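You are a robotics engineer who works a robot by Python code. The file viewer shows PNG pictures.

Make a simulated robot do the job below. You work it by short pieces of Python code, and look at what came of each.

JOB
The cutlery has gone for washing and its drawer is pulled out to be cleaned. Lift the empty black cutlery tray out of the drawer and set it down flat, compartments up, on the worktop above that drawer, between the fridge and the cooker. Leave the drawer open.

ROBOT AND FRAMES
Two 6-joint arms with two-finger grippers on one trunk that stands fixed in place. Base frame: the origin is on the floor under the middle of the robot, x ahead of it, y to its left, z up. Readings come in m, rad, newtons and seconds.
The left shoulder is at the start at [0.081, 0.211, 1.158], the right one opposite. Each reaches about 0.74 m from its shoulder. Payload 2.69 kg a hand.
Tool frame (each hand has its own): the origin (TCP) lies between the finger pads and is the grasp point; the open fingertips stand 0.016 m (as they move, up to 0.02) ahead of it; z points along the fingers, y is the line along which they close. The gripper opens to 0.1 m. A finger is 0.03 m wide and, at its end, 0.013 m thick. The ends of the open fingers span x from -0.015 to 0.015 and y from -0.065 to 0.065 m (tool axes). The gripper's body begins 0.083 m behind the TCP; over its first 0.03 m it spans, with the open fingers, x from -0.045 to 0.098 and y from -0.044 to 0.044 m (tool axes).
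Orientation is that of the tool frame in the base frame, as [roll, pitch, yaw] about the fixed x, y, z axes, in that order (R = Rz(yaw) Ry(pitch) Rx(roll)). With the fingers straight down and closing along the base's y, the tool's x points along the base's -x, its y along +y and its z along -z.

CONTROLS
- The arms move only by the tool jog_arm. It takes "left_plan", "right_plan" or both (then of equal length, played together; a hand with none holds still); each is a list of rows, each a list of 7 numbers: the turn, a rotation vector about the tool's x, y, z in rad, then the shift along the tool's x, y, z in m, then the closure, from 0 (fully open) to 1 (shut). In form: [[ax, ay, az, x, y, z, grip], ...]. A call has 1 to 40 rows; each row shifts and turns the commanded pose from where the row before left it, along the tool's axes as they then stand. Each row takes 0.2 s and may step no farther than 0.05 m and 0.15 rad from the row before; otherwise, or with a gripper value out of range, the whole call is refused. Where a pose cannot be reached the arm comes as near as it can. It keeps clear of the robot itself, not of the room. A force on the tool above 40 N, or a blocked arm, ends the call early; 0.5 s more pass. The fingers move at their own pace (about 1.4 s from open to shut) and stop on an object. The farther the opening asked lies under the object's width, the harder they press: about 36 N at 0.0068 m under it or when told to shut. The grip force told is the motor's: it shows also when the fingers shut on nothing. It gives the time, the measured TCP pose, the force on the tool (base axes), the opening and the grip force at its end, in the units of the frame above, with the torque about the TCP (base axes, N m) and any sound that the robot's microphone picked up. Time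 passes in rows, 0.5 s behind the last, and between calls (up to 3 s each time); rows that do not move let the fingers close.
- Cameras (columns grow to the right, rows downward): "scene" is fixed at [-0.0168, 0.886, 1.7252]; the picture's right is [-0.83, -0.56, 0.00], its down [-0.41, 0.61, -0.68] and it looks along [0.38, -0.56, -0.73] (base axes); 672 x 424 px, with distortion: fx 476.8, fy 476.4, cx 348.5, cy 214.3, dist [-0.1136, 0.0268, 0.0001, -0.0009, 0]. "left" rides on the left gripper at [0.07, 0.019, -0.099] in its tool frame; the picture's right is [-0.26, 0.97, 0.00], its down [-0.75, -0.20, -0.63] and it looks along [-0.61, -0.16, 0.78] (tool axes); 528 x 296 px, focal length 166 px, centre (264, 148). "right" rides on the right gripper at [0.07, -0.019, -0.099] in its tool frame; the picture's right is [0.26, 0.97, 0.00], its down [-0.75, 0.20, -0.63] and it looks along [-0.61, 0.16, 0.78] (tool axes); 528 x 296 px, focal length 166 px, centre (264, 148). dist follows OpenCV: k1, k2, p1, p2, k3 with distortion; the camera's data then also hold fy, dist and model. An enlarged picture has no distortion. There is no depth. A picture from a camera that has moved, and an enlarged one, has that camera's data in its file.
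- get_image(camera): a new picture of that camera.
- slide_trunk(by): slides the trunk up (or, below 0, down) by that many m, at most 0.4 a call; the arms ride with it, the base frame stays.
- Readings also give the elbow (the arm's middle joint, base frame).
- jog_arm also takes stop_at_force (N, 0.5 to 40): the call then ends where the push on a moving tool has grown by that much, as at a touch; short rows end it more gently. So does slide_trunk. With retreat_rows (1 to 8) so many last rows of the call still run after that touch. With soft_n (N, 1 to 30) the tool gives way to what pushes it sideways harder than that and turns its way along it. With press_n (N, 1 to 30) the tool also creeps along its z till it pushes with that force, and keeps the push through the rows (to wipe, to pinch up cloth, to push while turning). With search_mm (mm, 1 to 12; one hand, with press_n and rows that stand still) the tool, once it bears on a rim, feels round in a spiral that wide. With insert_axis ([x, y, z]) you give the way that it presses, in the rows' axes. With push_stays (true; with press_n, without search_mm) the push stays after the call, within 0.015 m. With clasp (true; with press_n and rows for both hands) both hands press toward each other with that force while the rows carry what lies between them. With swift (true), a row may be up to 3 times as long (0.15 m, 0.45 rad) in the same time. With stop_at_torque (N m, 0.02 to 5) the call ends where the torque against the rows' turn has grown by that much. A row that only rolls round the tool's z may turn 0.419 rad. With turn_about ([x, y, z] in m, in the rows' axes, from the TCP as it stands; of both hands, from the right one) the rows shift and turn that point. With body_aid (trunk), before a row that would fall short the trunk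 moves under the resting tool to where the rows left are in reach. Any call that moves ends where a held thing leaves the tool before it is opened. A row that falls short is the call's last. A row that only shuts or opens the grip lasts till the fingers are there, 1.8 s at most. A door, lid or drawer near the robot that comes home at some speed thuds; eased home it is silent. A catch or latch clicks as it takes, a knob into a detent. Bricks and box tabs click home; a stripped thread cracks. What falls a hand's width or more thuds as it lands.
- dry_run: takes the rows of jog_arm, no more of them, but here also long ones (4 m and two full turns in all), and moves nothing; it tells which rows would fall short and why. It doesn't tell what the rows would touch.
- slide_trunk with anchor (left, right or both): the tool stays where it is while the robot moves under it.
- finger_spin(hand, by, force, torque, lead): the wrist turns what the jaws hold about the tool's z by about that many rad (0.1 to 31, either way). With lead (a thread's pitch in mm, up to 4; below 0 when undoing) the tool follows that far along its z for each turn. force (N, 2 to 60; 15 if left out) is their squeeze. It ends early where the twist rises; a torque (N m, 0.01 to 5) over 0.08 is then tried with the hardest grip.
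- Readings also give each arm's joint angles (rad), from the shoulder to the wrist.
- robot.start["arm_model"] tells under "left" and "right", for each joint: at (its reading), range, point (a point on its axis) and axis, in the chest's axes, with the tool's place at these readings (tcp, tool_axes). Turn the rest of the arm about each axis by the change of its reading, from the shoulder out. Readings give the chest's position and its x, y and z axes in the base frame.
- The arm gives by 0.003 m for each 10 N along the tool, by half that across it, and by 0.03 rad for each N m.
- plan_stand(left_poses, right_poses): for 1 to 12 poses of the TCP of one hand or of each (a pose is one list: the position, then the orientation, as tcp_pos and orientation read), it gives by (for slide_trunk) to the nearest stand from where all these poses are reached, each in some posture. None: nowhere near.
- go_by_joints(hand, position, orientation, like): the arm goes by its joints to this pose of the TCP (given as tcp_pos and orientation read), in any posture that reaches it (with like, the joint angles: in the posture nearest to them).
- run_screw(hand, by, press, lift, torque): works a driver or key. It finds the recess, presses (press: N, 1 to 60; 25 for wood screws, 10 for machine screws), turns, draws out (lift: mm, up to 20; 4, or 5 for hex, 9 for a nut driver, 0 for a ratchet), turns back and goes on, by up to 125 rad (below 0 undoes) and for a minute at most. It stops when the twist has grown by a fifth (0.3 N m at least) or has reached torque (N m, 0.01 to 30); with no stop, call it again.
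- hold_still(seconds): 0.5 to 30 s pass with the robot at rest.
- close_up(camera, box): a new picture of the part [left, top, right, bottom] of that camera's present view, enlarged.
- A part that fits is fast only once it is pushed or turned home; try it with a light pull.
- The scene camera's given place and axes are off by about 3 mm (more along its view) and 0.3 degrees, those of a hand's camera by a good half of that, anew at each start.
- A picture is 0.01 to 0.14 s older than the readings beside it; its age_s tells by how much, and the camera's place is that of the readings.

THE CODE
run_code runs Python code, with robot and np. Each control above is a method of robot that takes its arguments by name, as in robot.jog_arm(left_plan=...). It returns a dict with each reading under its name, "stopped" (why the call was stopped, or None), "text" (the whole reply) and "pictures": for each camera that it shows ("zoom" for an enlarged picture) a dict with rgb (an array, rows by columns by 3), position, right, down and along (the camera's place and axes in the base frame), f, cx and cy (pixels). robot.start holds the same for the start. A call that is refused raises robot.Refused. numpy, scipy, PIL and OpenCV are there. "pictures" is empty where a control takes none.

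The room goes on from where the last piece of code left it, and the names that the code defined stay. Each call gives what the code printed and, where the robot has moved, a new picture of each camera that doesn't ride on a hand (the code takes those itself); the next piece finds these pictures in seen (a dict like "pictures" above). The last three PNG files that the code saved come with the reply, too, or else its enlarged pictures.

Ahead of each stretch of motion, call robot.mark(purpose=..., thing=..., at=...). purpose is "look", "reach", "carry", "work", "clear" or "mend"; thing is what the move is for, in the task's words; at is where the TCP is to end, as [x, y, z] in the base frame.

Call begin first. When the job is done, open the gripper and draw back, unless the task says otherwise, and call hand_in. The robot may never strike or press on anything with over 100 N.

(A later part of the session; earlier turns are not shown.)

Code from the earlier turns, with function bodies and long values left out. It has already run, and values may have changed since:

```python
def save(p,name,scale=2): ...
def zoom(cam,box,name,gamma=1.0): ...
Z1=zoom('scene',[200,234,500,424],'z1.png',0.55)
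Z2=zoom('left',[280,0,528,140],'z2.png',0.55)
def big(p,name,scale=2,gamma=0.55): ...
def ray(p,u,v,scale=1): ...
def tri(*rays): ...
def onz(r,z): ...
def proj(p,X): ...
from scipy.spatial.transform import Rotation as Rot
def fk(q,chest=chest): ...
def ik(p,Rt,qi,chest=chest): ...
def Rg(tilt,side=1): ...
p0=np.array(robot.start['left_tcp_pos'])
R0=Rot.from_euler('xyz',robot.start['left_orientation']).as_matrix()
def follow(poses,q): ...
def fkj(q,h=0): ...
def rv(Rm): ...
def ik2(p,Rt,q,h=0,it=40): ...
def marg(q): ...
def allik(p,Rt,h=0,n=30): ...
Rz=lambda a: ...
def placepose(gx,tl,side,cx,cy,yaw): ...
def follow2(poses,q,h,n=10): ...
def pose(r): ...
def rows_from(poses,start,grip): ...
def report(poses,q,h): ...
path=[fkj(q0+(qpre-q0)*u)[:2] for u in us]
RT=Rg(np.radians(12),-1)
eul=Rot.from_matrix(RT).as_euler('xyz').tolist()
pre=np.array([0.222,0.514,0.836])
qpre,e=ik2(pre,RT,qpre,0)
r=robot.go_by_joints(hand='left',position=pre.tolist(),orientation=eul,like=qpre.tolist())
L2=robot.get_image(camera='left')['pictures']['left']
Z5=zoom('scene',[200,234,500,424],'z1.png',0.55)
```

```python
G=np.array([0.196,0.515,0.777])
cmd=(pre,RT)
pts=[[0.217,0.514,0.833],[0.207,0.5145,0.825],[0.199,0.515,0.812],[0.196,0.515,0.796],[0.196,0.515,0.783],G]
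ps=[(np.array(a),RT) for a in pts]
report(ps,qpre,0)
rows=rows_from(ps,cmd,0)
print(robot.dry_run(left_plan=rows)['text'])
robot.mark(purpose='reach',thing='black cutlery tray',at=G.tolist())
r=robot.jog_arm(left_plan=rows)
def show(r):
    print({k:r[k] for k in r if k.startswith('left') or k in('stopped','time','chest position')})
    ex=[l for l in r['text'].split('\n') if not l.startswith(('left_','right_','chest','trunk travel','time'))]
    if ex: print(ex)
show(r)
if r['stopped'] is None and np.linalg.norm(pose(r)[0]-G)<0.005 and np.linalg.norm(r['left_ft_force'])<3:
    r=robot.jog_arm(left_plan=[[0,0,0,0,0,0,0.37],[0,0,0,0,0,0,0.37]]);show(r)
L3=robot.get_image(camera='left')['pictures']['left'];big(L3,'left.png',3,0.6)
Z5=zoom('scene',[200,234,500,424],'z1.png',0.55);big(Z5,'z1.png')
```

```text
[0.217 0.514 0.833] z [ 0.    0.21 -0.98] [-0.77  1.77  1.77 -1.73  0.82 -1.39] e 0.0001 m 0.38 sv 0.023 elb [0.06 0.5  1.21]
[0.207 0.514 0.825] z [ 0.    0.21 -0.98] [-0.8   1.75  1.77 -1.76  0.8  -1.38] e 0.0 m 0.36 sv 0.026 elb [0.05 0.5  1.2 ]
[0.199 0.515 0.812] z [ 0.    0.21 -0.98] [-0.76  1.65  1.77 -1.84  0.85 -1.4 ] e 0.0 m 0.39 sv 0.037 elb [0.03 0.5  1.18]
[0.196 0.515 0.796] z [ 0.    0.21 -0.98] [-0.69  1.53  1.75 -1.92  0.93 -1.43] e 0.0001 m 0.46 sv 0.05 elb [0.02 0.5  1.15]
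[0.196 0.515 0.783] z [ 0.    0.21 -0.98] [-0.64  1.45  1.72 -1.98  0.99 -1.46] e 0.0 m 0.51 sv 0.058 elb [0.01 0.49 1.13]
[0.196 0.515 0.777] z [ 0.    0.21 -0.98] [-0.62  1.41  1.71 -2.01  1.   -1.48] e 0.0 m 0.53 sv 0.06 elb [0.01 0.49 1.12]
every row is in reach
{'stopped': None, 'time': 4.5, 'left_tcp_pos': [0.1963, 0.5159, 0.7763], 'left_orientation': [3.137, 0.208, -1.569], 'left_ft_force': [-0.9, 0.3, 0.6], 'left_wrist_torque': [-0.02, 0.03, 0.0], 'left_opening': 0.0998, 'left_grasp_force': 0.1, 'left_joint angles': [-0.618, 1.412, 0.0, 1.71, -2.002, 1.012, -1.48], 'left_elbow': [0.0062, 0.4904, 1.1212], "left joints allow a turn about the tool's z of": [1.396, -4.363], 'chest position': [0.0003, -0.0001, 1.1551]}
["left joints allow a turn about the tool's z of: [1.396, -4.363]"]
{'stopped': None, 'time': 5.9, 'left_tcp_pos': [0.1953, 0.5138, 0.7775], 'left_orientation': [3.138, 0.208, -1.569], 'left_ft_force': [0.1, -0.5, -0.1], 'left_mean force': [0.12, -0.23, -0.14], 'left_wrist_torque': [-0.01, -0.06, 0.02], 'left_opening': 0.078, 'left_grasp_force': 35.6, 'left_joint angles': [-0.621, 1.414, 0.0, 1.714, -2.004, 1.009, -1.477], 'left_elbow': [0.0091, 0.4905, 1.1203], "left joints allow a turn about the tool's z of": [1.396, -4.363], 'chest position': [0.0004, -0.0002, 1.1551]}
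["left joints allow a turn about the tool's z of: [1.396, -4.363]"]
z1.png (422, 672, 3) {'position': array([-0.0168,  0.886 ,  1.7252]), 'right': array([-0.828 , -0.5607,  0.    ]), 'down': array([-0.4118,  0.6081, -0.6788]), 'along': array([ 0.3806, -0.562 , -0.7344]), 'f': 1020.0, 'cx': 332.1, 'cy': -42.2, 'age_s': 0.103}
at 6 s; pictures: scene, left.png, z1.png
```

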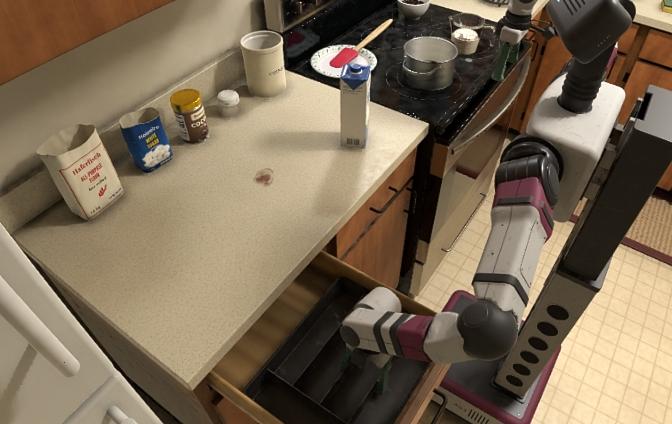

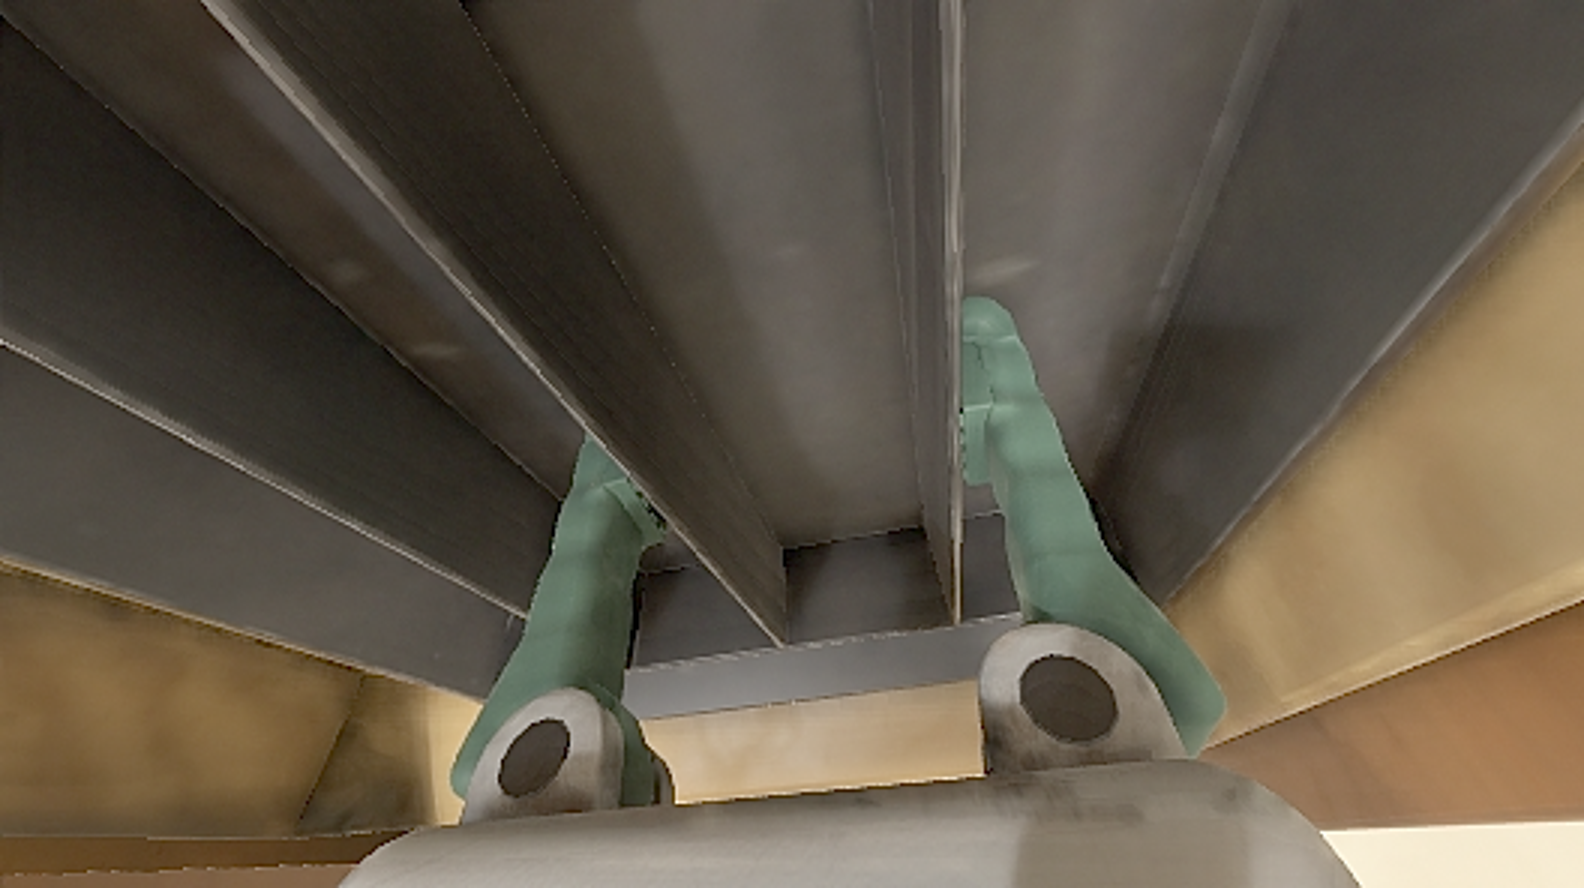

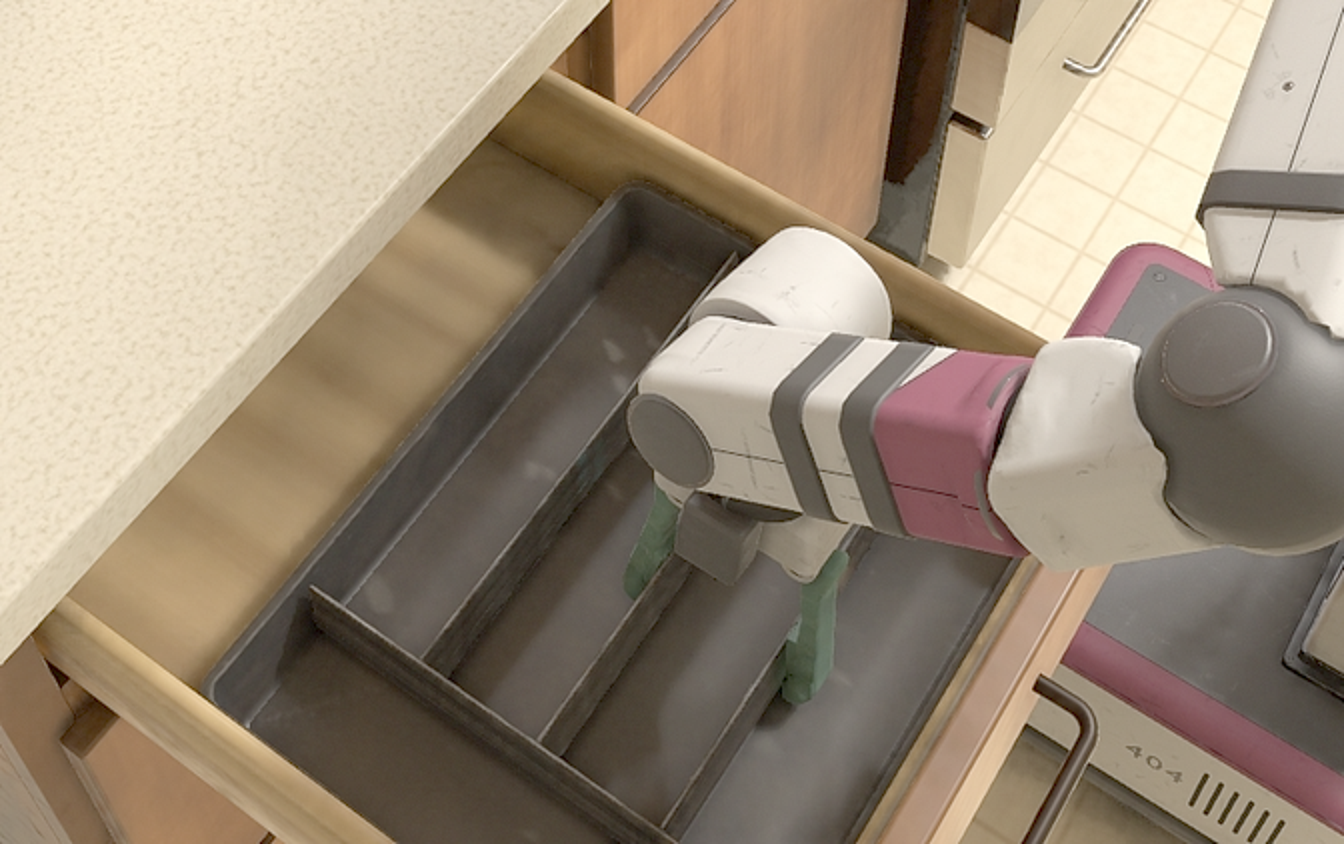

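```python
robot.mark(purpose='carry',thing='black cutlery tray',at=[0.552,0.474,0.945])
r=robot.slide_trunk(by=0.16);show(r)
L4=robot.get_image(camera='left')['pictures']['left'];big(L4,'left.png',3,0.6)
Z5=zoom('scene',[150,200,500,424],'z1.png',0.55);big(Z5,'z1.png')
```

```text
{'stopped': None, 'time': 8.4, 'left_tcp_pos': [0.1968, 0.5154, 0.9359], 'left_orientation': [3.137, 0.21, -1.569], 'left_ft_force': [-1.0, 1.3, -4.8], 'left_wrist_torque': [-0.05, 0.13, 0.02], 'left_opening': 0.078, 'left_grasp_force': 36.1, 'left_joint angles': [-0.618, 1.412, 0.0, 1.714, -2.007, 1.016, -1.473], 'left_elbow': [0.0072, 0.4956, 1.2815], 'chest position': [0.0005, 0.0021, 1.3156]}
z1.png (422, 672, 3) {'position': array([-0.0168,  0.886 ,  1.7252]), 'right': array([-0.828 , -0.5607,  0.    ]), 'down': array([-0.4118,  0.6081, -0.6788]), 'along': array([ 0.3806, -0.562 , -0.7344]), 'f': 863.6, 'cx': 380.9, 'cy': 26.4, 'age_s': 0.1}
at 8 s; pictures: scene, left.png, z1.png
```

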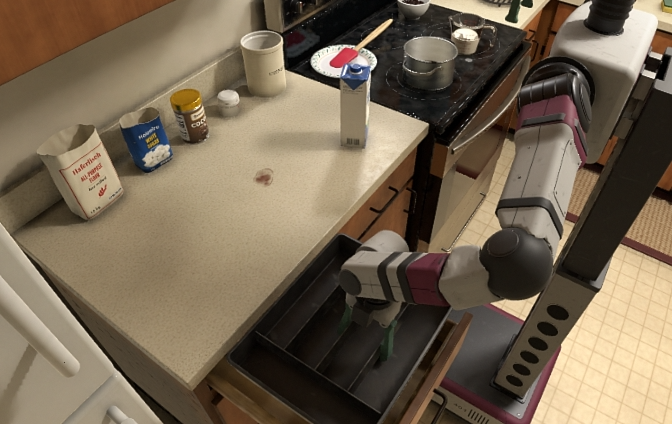

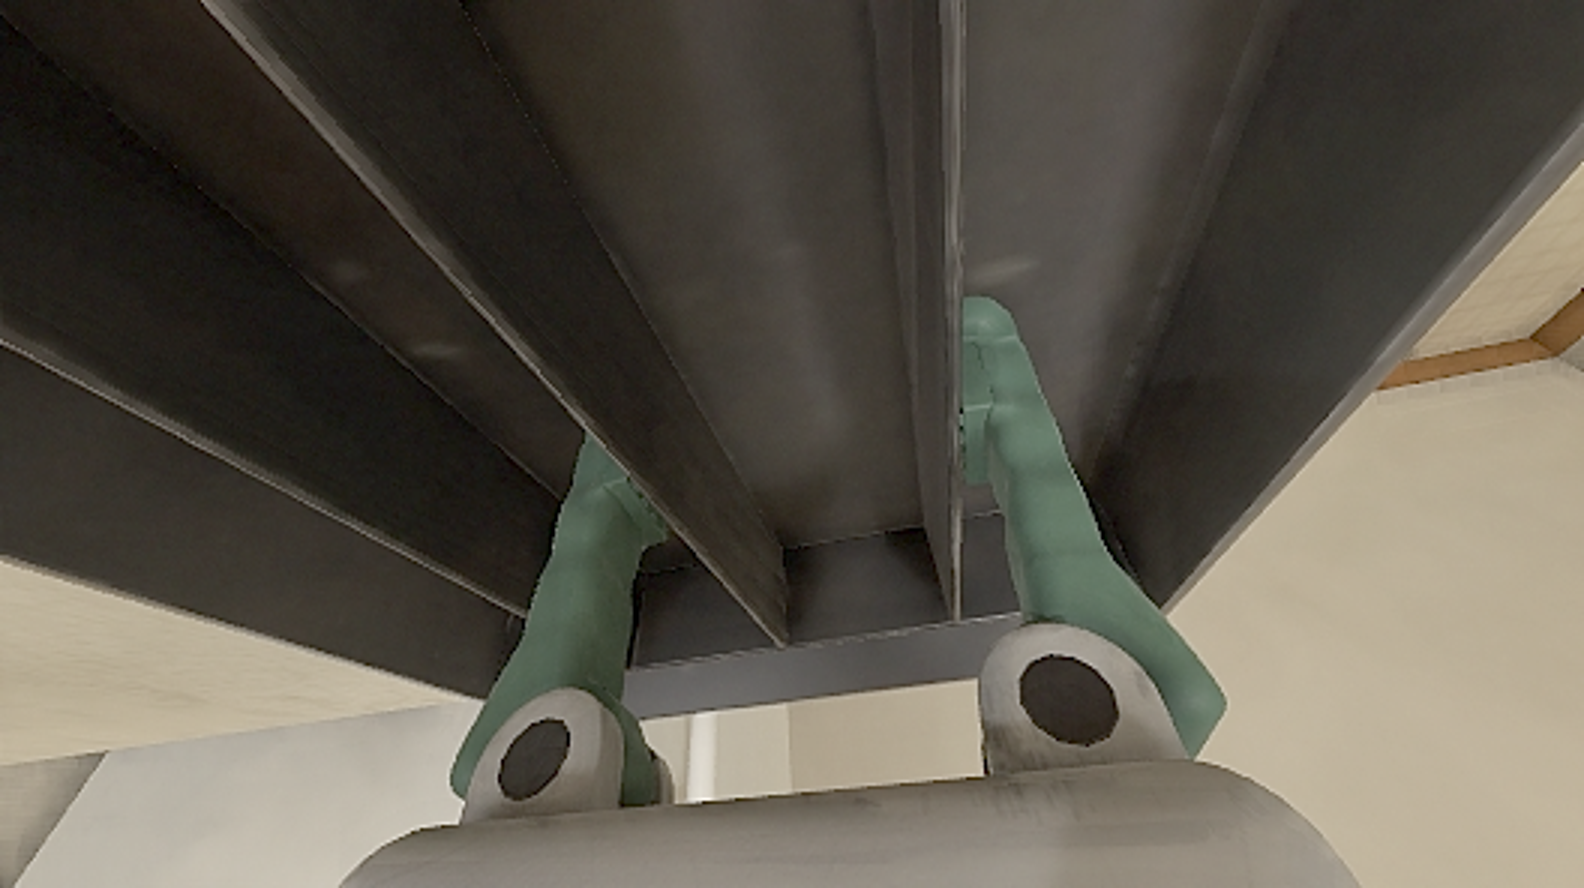

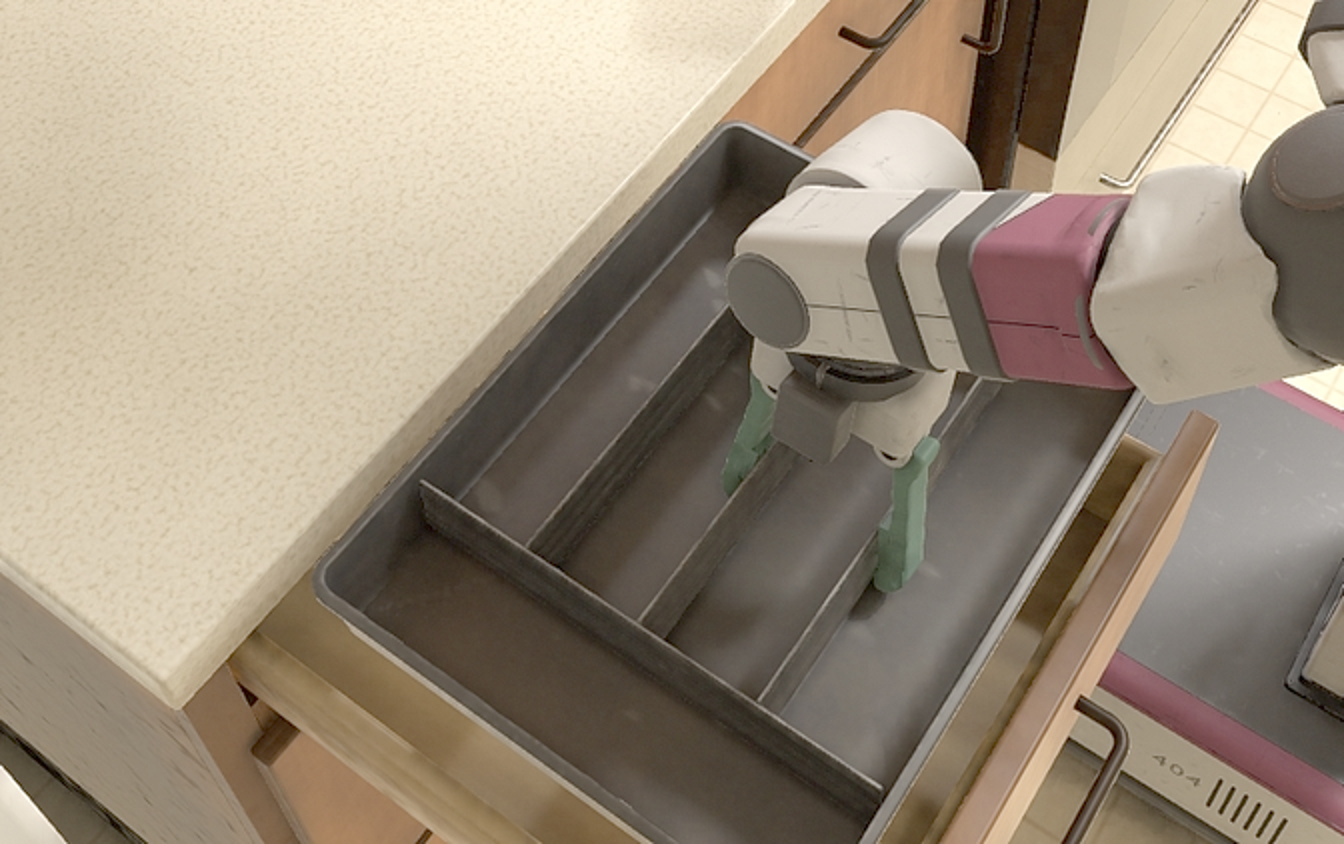

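```python
from scipy.interpolate import PchipInterpolator
def smooth(way,N):
    way=np.array(way);d=np.r_[0,np.cumsum(np.linalg.norm(np.diff(way,axis=0),axis=1))]
    f=PchipInterpolator(d,way);return [f(d[-1]*(0.5-0.5*np.cos(np.pi*i/N))) for i in range(1,N+1)]
c0=G+[0,0,0.16]
way=[c0,[0.198,0.515,0.958],[0.21,0.515,0.976],[0.236,0.514,0.987],[0.30,0.508,1.003],[0.42,0.493,1.032],[0.552,0.474,1.054]]
ps=[(p,RT) for p in smooth(way,16)]
qe=report(ps,np.array(r['left_joint angles']),0.16)
rows=rows_from(ps,(c0,RT),0.37)
print(np.linalg.norm(np.array(rows)[:,3:6],axis=1).max())
print(robot.dry_run(left_plan=rows)['text'])
```

```text
[0.196 0.515 0.941] z [ 0.    0.21 -0.98] [-0.64  1.44  1.72 -1.99  0.99 -1.47] e 0.0 m 0.52 sv 0.059 elb [0.01 0.49 1.29]
[0.197 0.515 0.952] z [ 0.    0.21 -0.98] [-0.67  1.51  1.74 -1.94  0.96 -1.44] e 0.0 m 0.48 sv 0.052 elb [0.02 0.5  1.31]
[0.204 0.515 0.969] z [ 0.    0.21 -0.98] [-0.71  1.61  1.76 -1.86  0.91 -1.41] e 0.0 m 0.44 sv 0.042 elb [0.03 0.5  1.33]
[0.223 0.515 0.983] z [ 0.    0.21 -0.98] [-0.63  1.62  1.74 -1.83  0.97 -1.43] e 0.0 m 0.52 sv 0.039 elb [0.04 0.5  1.33]
[0.252 0.513 0.992] z [ 0.    0.21 -0.98] [-0.46  1.53  1.71 -1.87  1.15 -1.47] e 0.0 m 0.7 sv 0.047 elb [0.04 0.5  1.3 ]
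[0.286 0.51  1.   ] z [ 0.    0.21 -0.98] [-0.26  1.42  1.65 -1.95  1.35 -1.51] e 0.0 m 0.66 sv 0.056 elb [0.06 0.5  1.27]
[0.322 0.506 1.008] z [ 0.    0.21 -0.98] [-0.06  1.31  1.58 -2.04  1.52 -1.57] e 0.0001 m 0.49 sv 0.065 elb [0.09 0.49 1.24]
[0.359 0.501 1.018] z [ 0.    0.21 -0.98] [ 0.12  1.21  1.49 -2.15  1.65 -1.62] e 0.0001 m 0.35 sv 0.073 elb [0.12 0.48 1.22]
[0.396 0.496 1.027] z [ 0.    0.21 -0.98] [ 0.29  1.12  1.39 -2.26  1.75 -1.69] e 0.0001 m 0.26 sv 0.079 elb [0.16 0.47 1.21]
[0.432 0.491 1.034] z [ 0.    0.21 -0.98] [ 0.45  1.03  1.26 -2.39  1.8  -1.76] e 0.0001 m 0.21 sv 0.08 elb [0.2  0.45 1.2 ]
[0.466 0.487 1.041] z [ 0.    0.21 -0.98] [ 0.59  0.96  1.12 -2.5   1.81 -1.83] e 0.0 m 0.2 sv 0.076 elb [0.23 0.43 1.2 ]
[0.495 0.483 1.046] z [ 0.    0.21 -0.98] [ 0.71  0.9   0.97 -2.6   1.78 -1.89] e 0.0 m 0.22 sv 0.068 elb [0.26 0.41 1.21]
[0.519 0.479 1.049] z [ 0.    0.21 -0.98] [ 0.83  0.86  0.81 -2.69  1.74 -1.93] e 0.0 m 0.18 sv 0.056 elb [0.28 0.4  1.23]
[0.537 0.476 1.052] z [ 0.    0.21 -0.98] [ 0.93  0.82  0.65 -2.75  1.68 -1.97] e 0.0 m 0.11 sv 0.044 elb [0.3  0.38 1.24]
[0.548 0.475 1.054] z [ 0.    0.21 -0.98] [ 1.    0.8   0.52 -2.8   1.62 -2.  ] e 0.0 m 0.07 sv 0.032 elb [0.31 0.38 1.26]
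[0.552 0.474 1.054] z [ 0.    0.21 -0.98] [ 1.03  0.8   0.46 -2.81  1.59 -2.01] e 0.0 m 0.05 sv 0.027 elb [0.32 0.37 1.26]
0.038738711326616715
every row is in reach
at 8 s; pictures: scene
```

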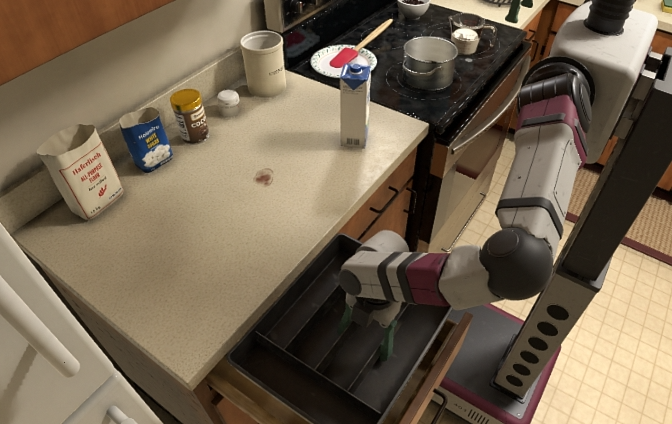

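```python
robot.mark(purpose='carry',thing='black cutlery tray',at=[0.552,0.474,0.946])
r=robot.jog_arm(left_plan=rows);show(r)
L5=robot.get_image(camera='left')['pictures']['left'];big(L5,'left.png',3,0.6)
Z6=zoom('scene',[20,60,440,400],'z1.png',0.7);big(Z6,'z1.png',2,0.7)
```

```text
{'stopped': None, 'time': 12.7, 'left_tcp_pos': [0.5514, 0.4732, 1.0541], 'left_orientation': [3.135, 0.21, -1.57], 'left_ft_force': [-0.2, -0.2, -4.4], 'left_wrist_torque': [-0.04, 0.17, 0.0], 'left_opening': 0.078, 'left_grasp_force': 36.1, 'left_joint angles': [1.037, 0.794, 0.0, 0.464, -2.819, 1.597, -2.007], 'left_elbow': [0.319, 0.3708, 1.2638], "left joints allow a turn about the tool's z of": [0.873, -4.887], 'chest position': [0.0014, 0.0007, 1.3149]}
["left joints allow a turn about the tool's z of: [0.873, -4.887]"]
z1.png (422, 672, 3) {'position': array([-0.0168,  0.886 ,  1.7252]), 'right': array([-0.828 , -0.5607,  0.    ]), 'down': array([-0.4118,  0.6081, -0.6788]), 'along': array([ 0.3806, -0.562 , -0.7344]), 'f': 553.8, 'cx': 440.3, 'cy': 191.2, 'age_s': 0.083}
at 13 s; pictures: scene, left.png, z1.png
```

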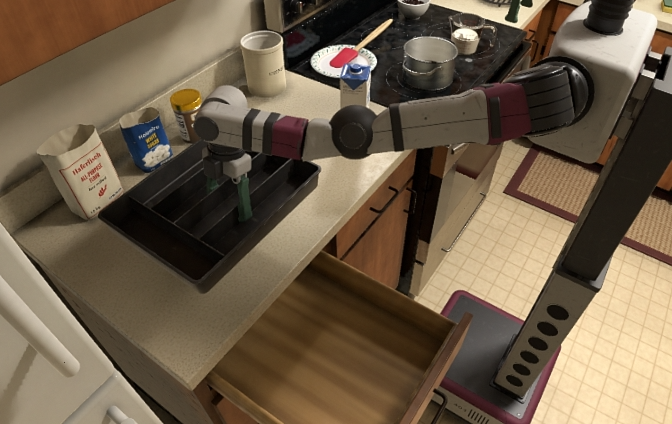

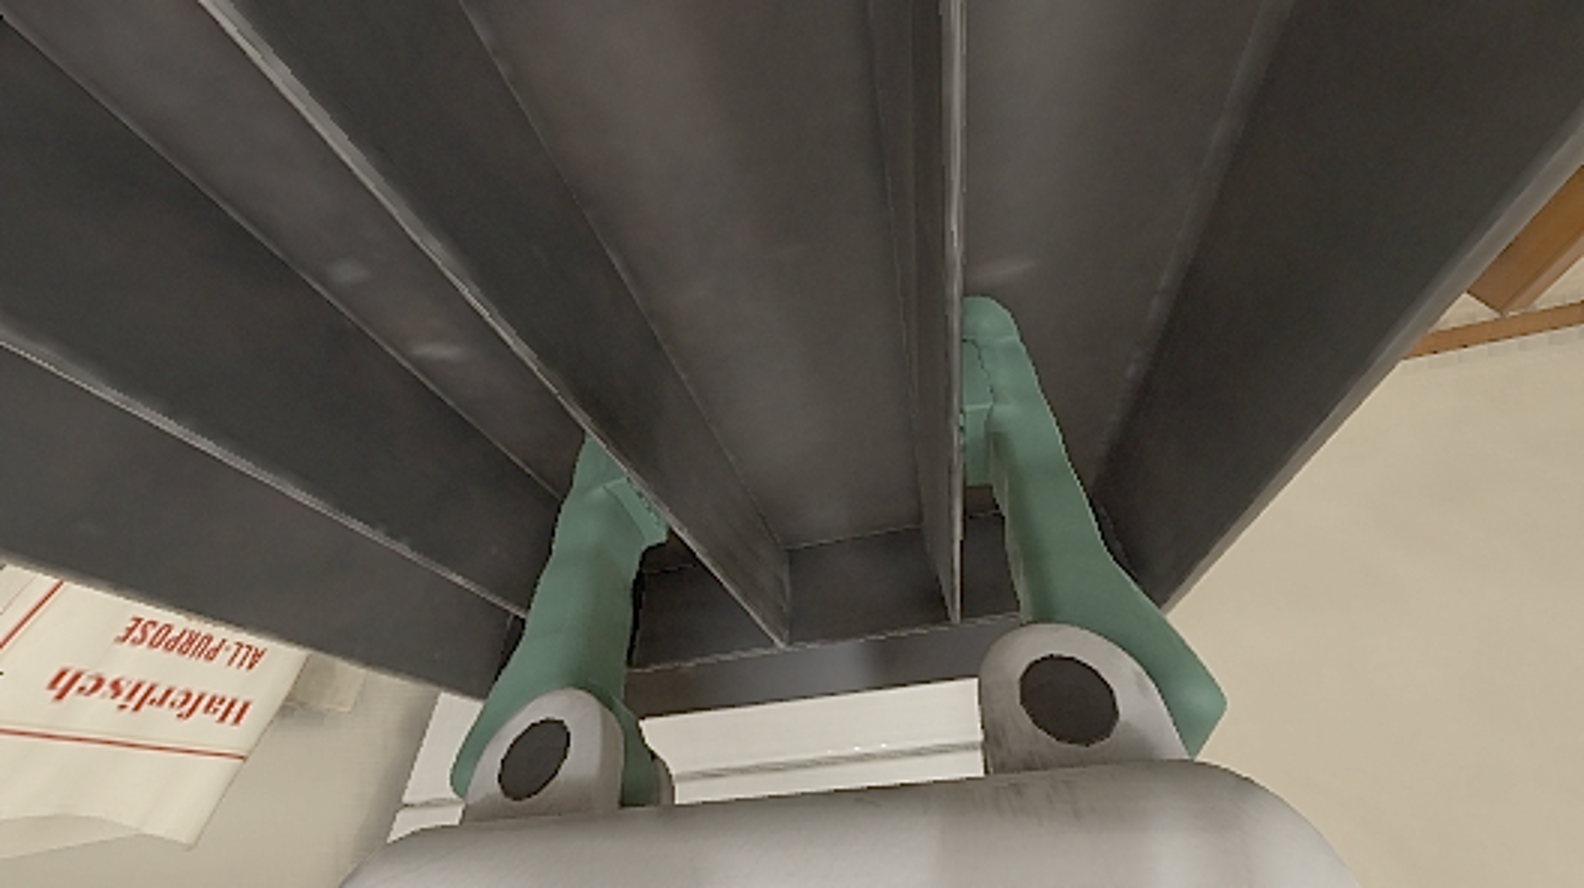

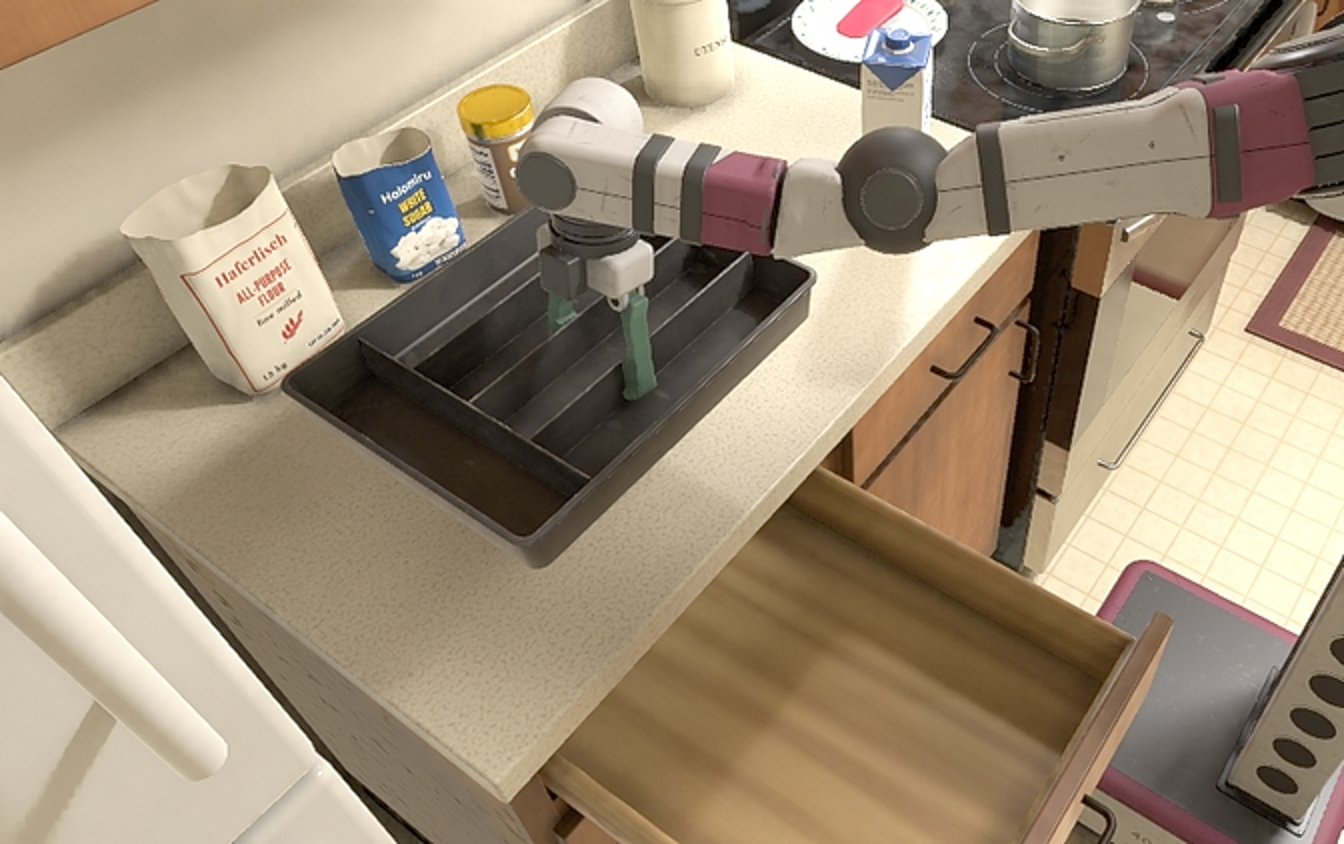

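```python
robot.mark(purpose='carry',thing='black cutlery tray',at=[0.552,0.474,0.946])
r=robot.slide_trunk(by=-0.094);show(r)
if r['stopped'] is None and r['left_ft_force'][2]<-2.5:
    d=RT.T@np.array([0,0,-0.002])
    r=robot.jog_arm(left_plan=[[0,0,0,*map(float,d),0.37]]*15,stop_at_force=4);show(r)
L6=robot.get_image(camera='left')['pictures']['left'];big(L6,'left.png',2,0.6)
Z6=zoom('scene',[20,60,440,400],'z1.png',0.7);big(Z6,'z1.png',2,0.7)
```

```text
{'stopped': None, 'time': 14.4, 'left_tcp_pos': [0.5523, 0.4741, 0.9596], 'left_orientation': [3.135, 0.21, -1.569], 'left_ft_force': [0.7, 0.3, -3.8], 'left_wrist_torque': [-0.02, 0.14, 0.0], 'left_opening': 0.078, 'left_grasp_force': 35.3, 'left_joint angles': [1.042, 0.794, 0.0, 0.456, -2.82, 1.593, -2.011], 'left_elbow': [0.3182, 0.3706, 1.1736], 'chest position': [0.0007, 0.0003, 1.2205]}
{'stopped': "stopped in row 11 (left hand): the force on the tool changed by as much as was asked; the commanded pose now lies on the row's line, as far along as the tool got", 'time': 17.1, 'left_tcp_pos': [0.5521, 0.473, 0.9434], 'left_orientation': [3.14, 0.211, -1.569], 'left_ft_force': [0.9, 0.3, -3.4], 'left_wrist_torque': [0.13, -0.07, -0.05], 'left_opening': 0.078, 'left_grasp_force': 36.0, 'left_joint angles': [1.033, 0.78, 0.0, 0.41, -2.824, 1.536, -2.012], 'left_elbow': [0.3196, 0.368, 1.1666], "left joints allow a turn about the tool's z of": [0.873, -4.887], 'chest position': [0.0009, 0.0002, 1.2205]}
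["left joints allow a turn about the tool's z of: [0.873, -4.887]", "stopped in row 11 (left hand): the force on the tool changed by as much as was asked; the commanded pose now lies on the row's line, as far along as the tool got"]
z1.png (422, 672, 3) {'position': array([-0.0168,  0.886 ,  1.7252]), 'right': array([-0.828 , -0.5607,  0.    ]), 'down': array([-0.4118,  0.6081, -0.6788]), 'along': array([ 0.3806, -0.562 , -0.7344]), 'f': 553.8, 'cx': 440.3, 'cy': 191.2, 'age_s': 0.106}
at 17 s; pictures: scene, left.png, z1.png
```

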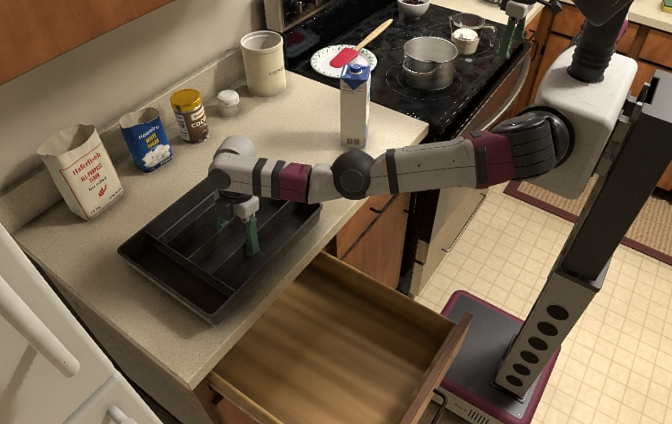

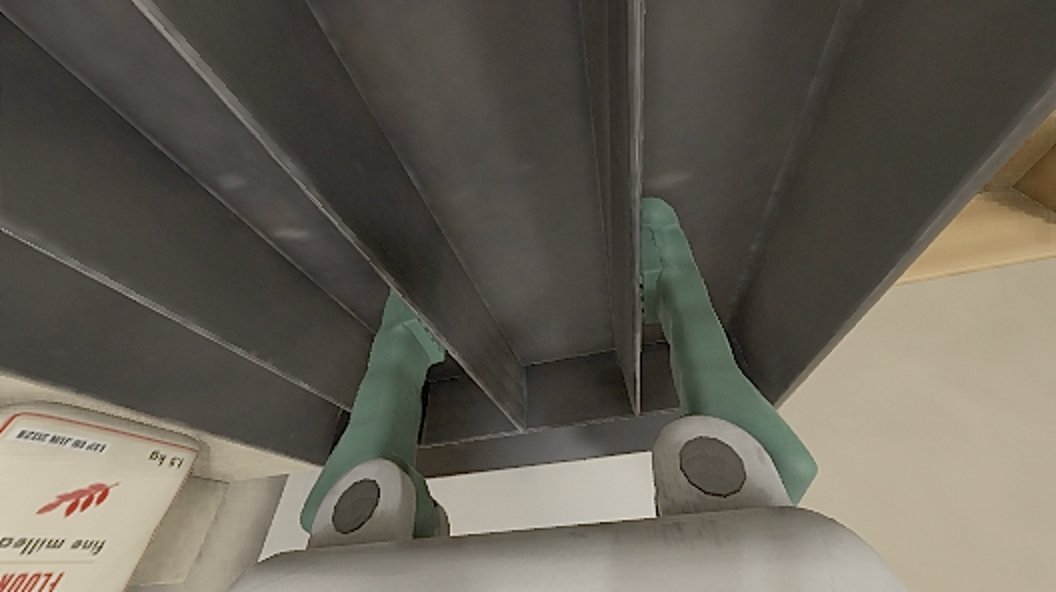

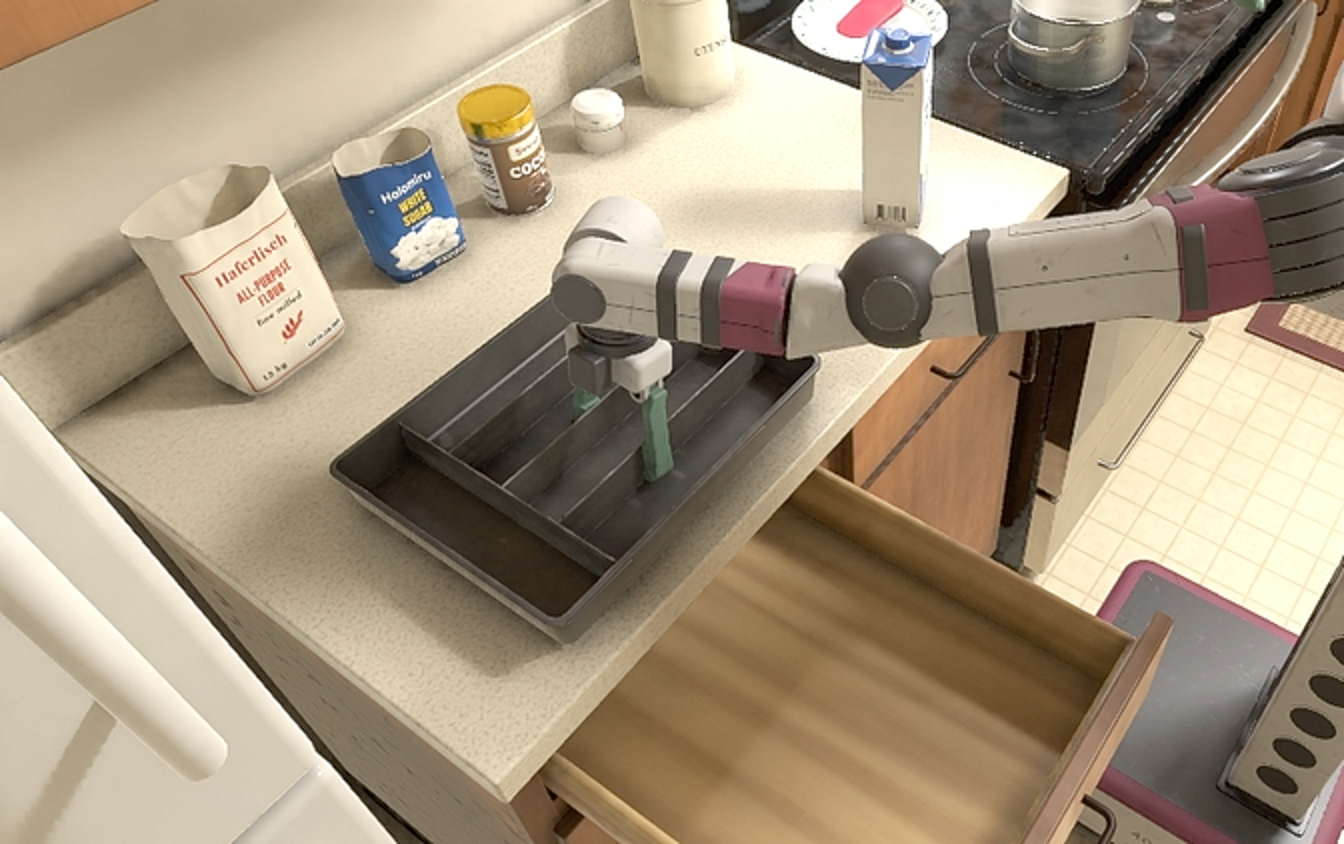

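```python
c1=np.array([0.552,0.474,0.942])
way=[c1,[0.551,0.473,0.965],[0.547,0.471,0.995],[0.525,0.472,1.03],[0.49,0.475,1.055]]
ps=[(p,RT) for p in smooth(way,8)]
report(ps,np.array(r['left_joint angles']),0.066)
rows=[[0,0,0,0,0,0,0.0]]+rows_from(ps,(c1,RT),0.0)
dr=robot.dry_run(left_plan=rows)['text'];print(dr)
d=RT.T@np.array([0,0,-0.0015])
r=robot.jog_arm(left_plan=[[0,0,0,*map(float,d),0.37]]);show(r)
if r['left_ft_force'][2]>-2.5 and 'every row' in dr:
    robot.mark(purpose='clear',thing='black cutlery tray',at=way[-1])
    r=robot.jog_arm(left_plan=rows);show(r)
L7=robot.get_image(camera='left')['pictures']['left'];big(L7,'left.png',3,0.6)
Z7=zoom('scene',[20,60,440,400],'z1.png',0.7);big(Z7,'z1.png',2,0.7)
```

```text
[0.552 0.474 0.947] z [ 0.    0.21 -0.98] [ 1.03  0.78  0.42 -2.82  1.55 -2.01] e 0.0 m 0.04 sv 0.024 elb [0.32 0.37 1.17]
[0.551 0.473 0.962] z [ 0.    0.21 -0.98] [ 1.02  0.8   0.49 -2.81  1.61 -2.  ] e 0.0 m 0.05 sv 0.03 elb [0.32 0.37 1.17]
[0.549 0.471 0.985] z [ 0.    0.21 -0.98] [ 1.02  0.82  0.59 -2.79  1.7  -1.99] e 0.0 m 0.07 sv 0.038 elb [0.31 0.38 1.17]
[0.541 0.471 1.009] z [ 0.    0.21 -0.98] [ 1.    0.86  0.71 -2.76  1.81 -1.97] e 0.0 m 0.1 sv 0.047 elb [0.31 0.39 1.17]
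[0.525 0.472 1.03 ] z [ 0.    0.21 -0.98] [ 0.95  0.91  0.86 -2.7   1.92 -1.94] e 0.0 m 0.09 sv 0.059 elb [0.29 0.4  1.17]
[0.508 0.473 1.045] z [ 0.    0.21 -0.98] [ 0.91  0.95  0.98 -2.63  1.99 -1.91] e 0.0 m 0.02 sv 0.066 elb [0.28 0.41 1.17]
[0.495 0.475 1.053] z [ 0.    0.21 -0.98] [ 0.87  0.99  1.05 -2.58  2.03 -1.89] e 0.0 m -0.02 sv 0.069 elb [0.27 0.42 1.17]
[0.49  0.475 1.055] z [ 0.    0.21 -0.98] [ 0.85  1.01  1.08 -2.55  2.04 -1.87] e 0.0 m -0.04 sv 0.07 elb [0.27 0.42 1.17]
left hand would fall short: row 8, 9 (row 8: joint 5 at its end (1 is at the shoulder); short by 0.008 m and 0.0 rad; the last pose is in reach with the trunk moved by 0.05 m; with body_aid the robot looks for a place from which the rows are in reach)
{'stopped': None, 'time': 17.5, 'left_tcp_pos': [0.5518, 0.4727, 0.9433], 'left_orientation': [3.14, 0.211, -1.569], 'left_ft_force': [-0.3, 1.1, -0.2], 'left_wrist_torque': [-0.22, 0.2, 0.03], 'left_opening': 0.078, 'left_grasp_force': 35.8, 'left_joint angles': [1.04, 0.778, 0.0, 0.393, -2.827, 1.525, -2.016], 'left_elbow': [0.3216, 0.369, 1.1693], "left joints allow a turn about the tool's z of": [0.873, -4.887], 'chest position': [0.0006, 0.0014, 1.2213]}
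["left joints allow a turn about the tool's z of: [0.873, -4.887]"]
z1.png (422, 672, 3) {'position': array([-0.0168,  0.886 ,  1.7252]), 'right': array([-0.828 , -0.5607,  0.    ]), 'down': array([-0.4118,  0.6081, -0.6788]), 'along': array([ 0.3806, -0.562 , -0.7344]), 'f': 553.8, 'cx': 440.3, 'cy': 191.2, 'age_s': 0.103}
at 18 s; pictures: scene, left.png, z1.png
```

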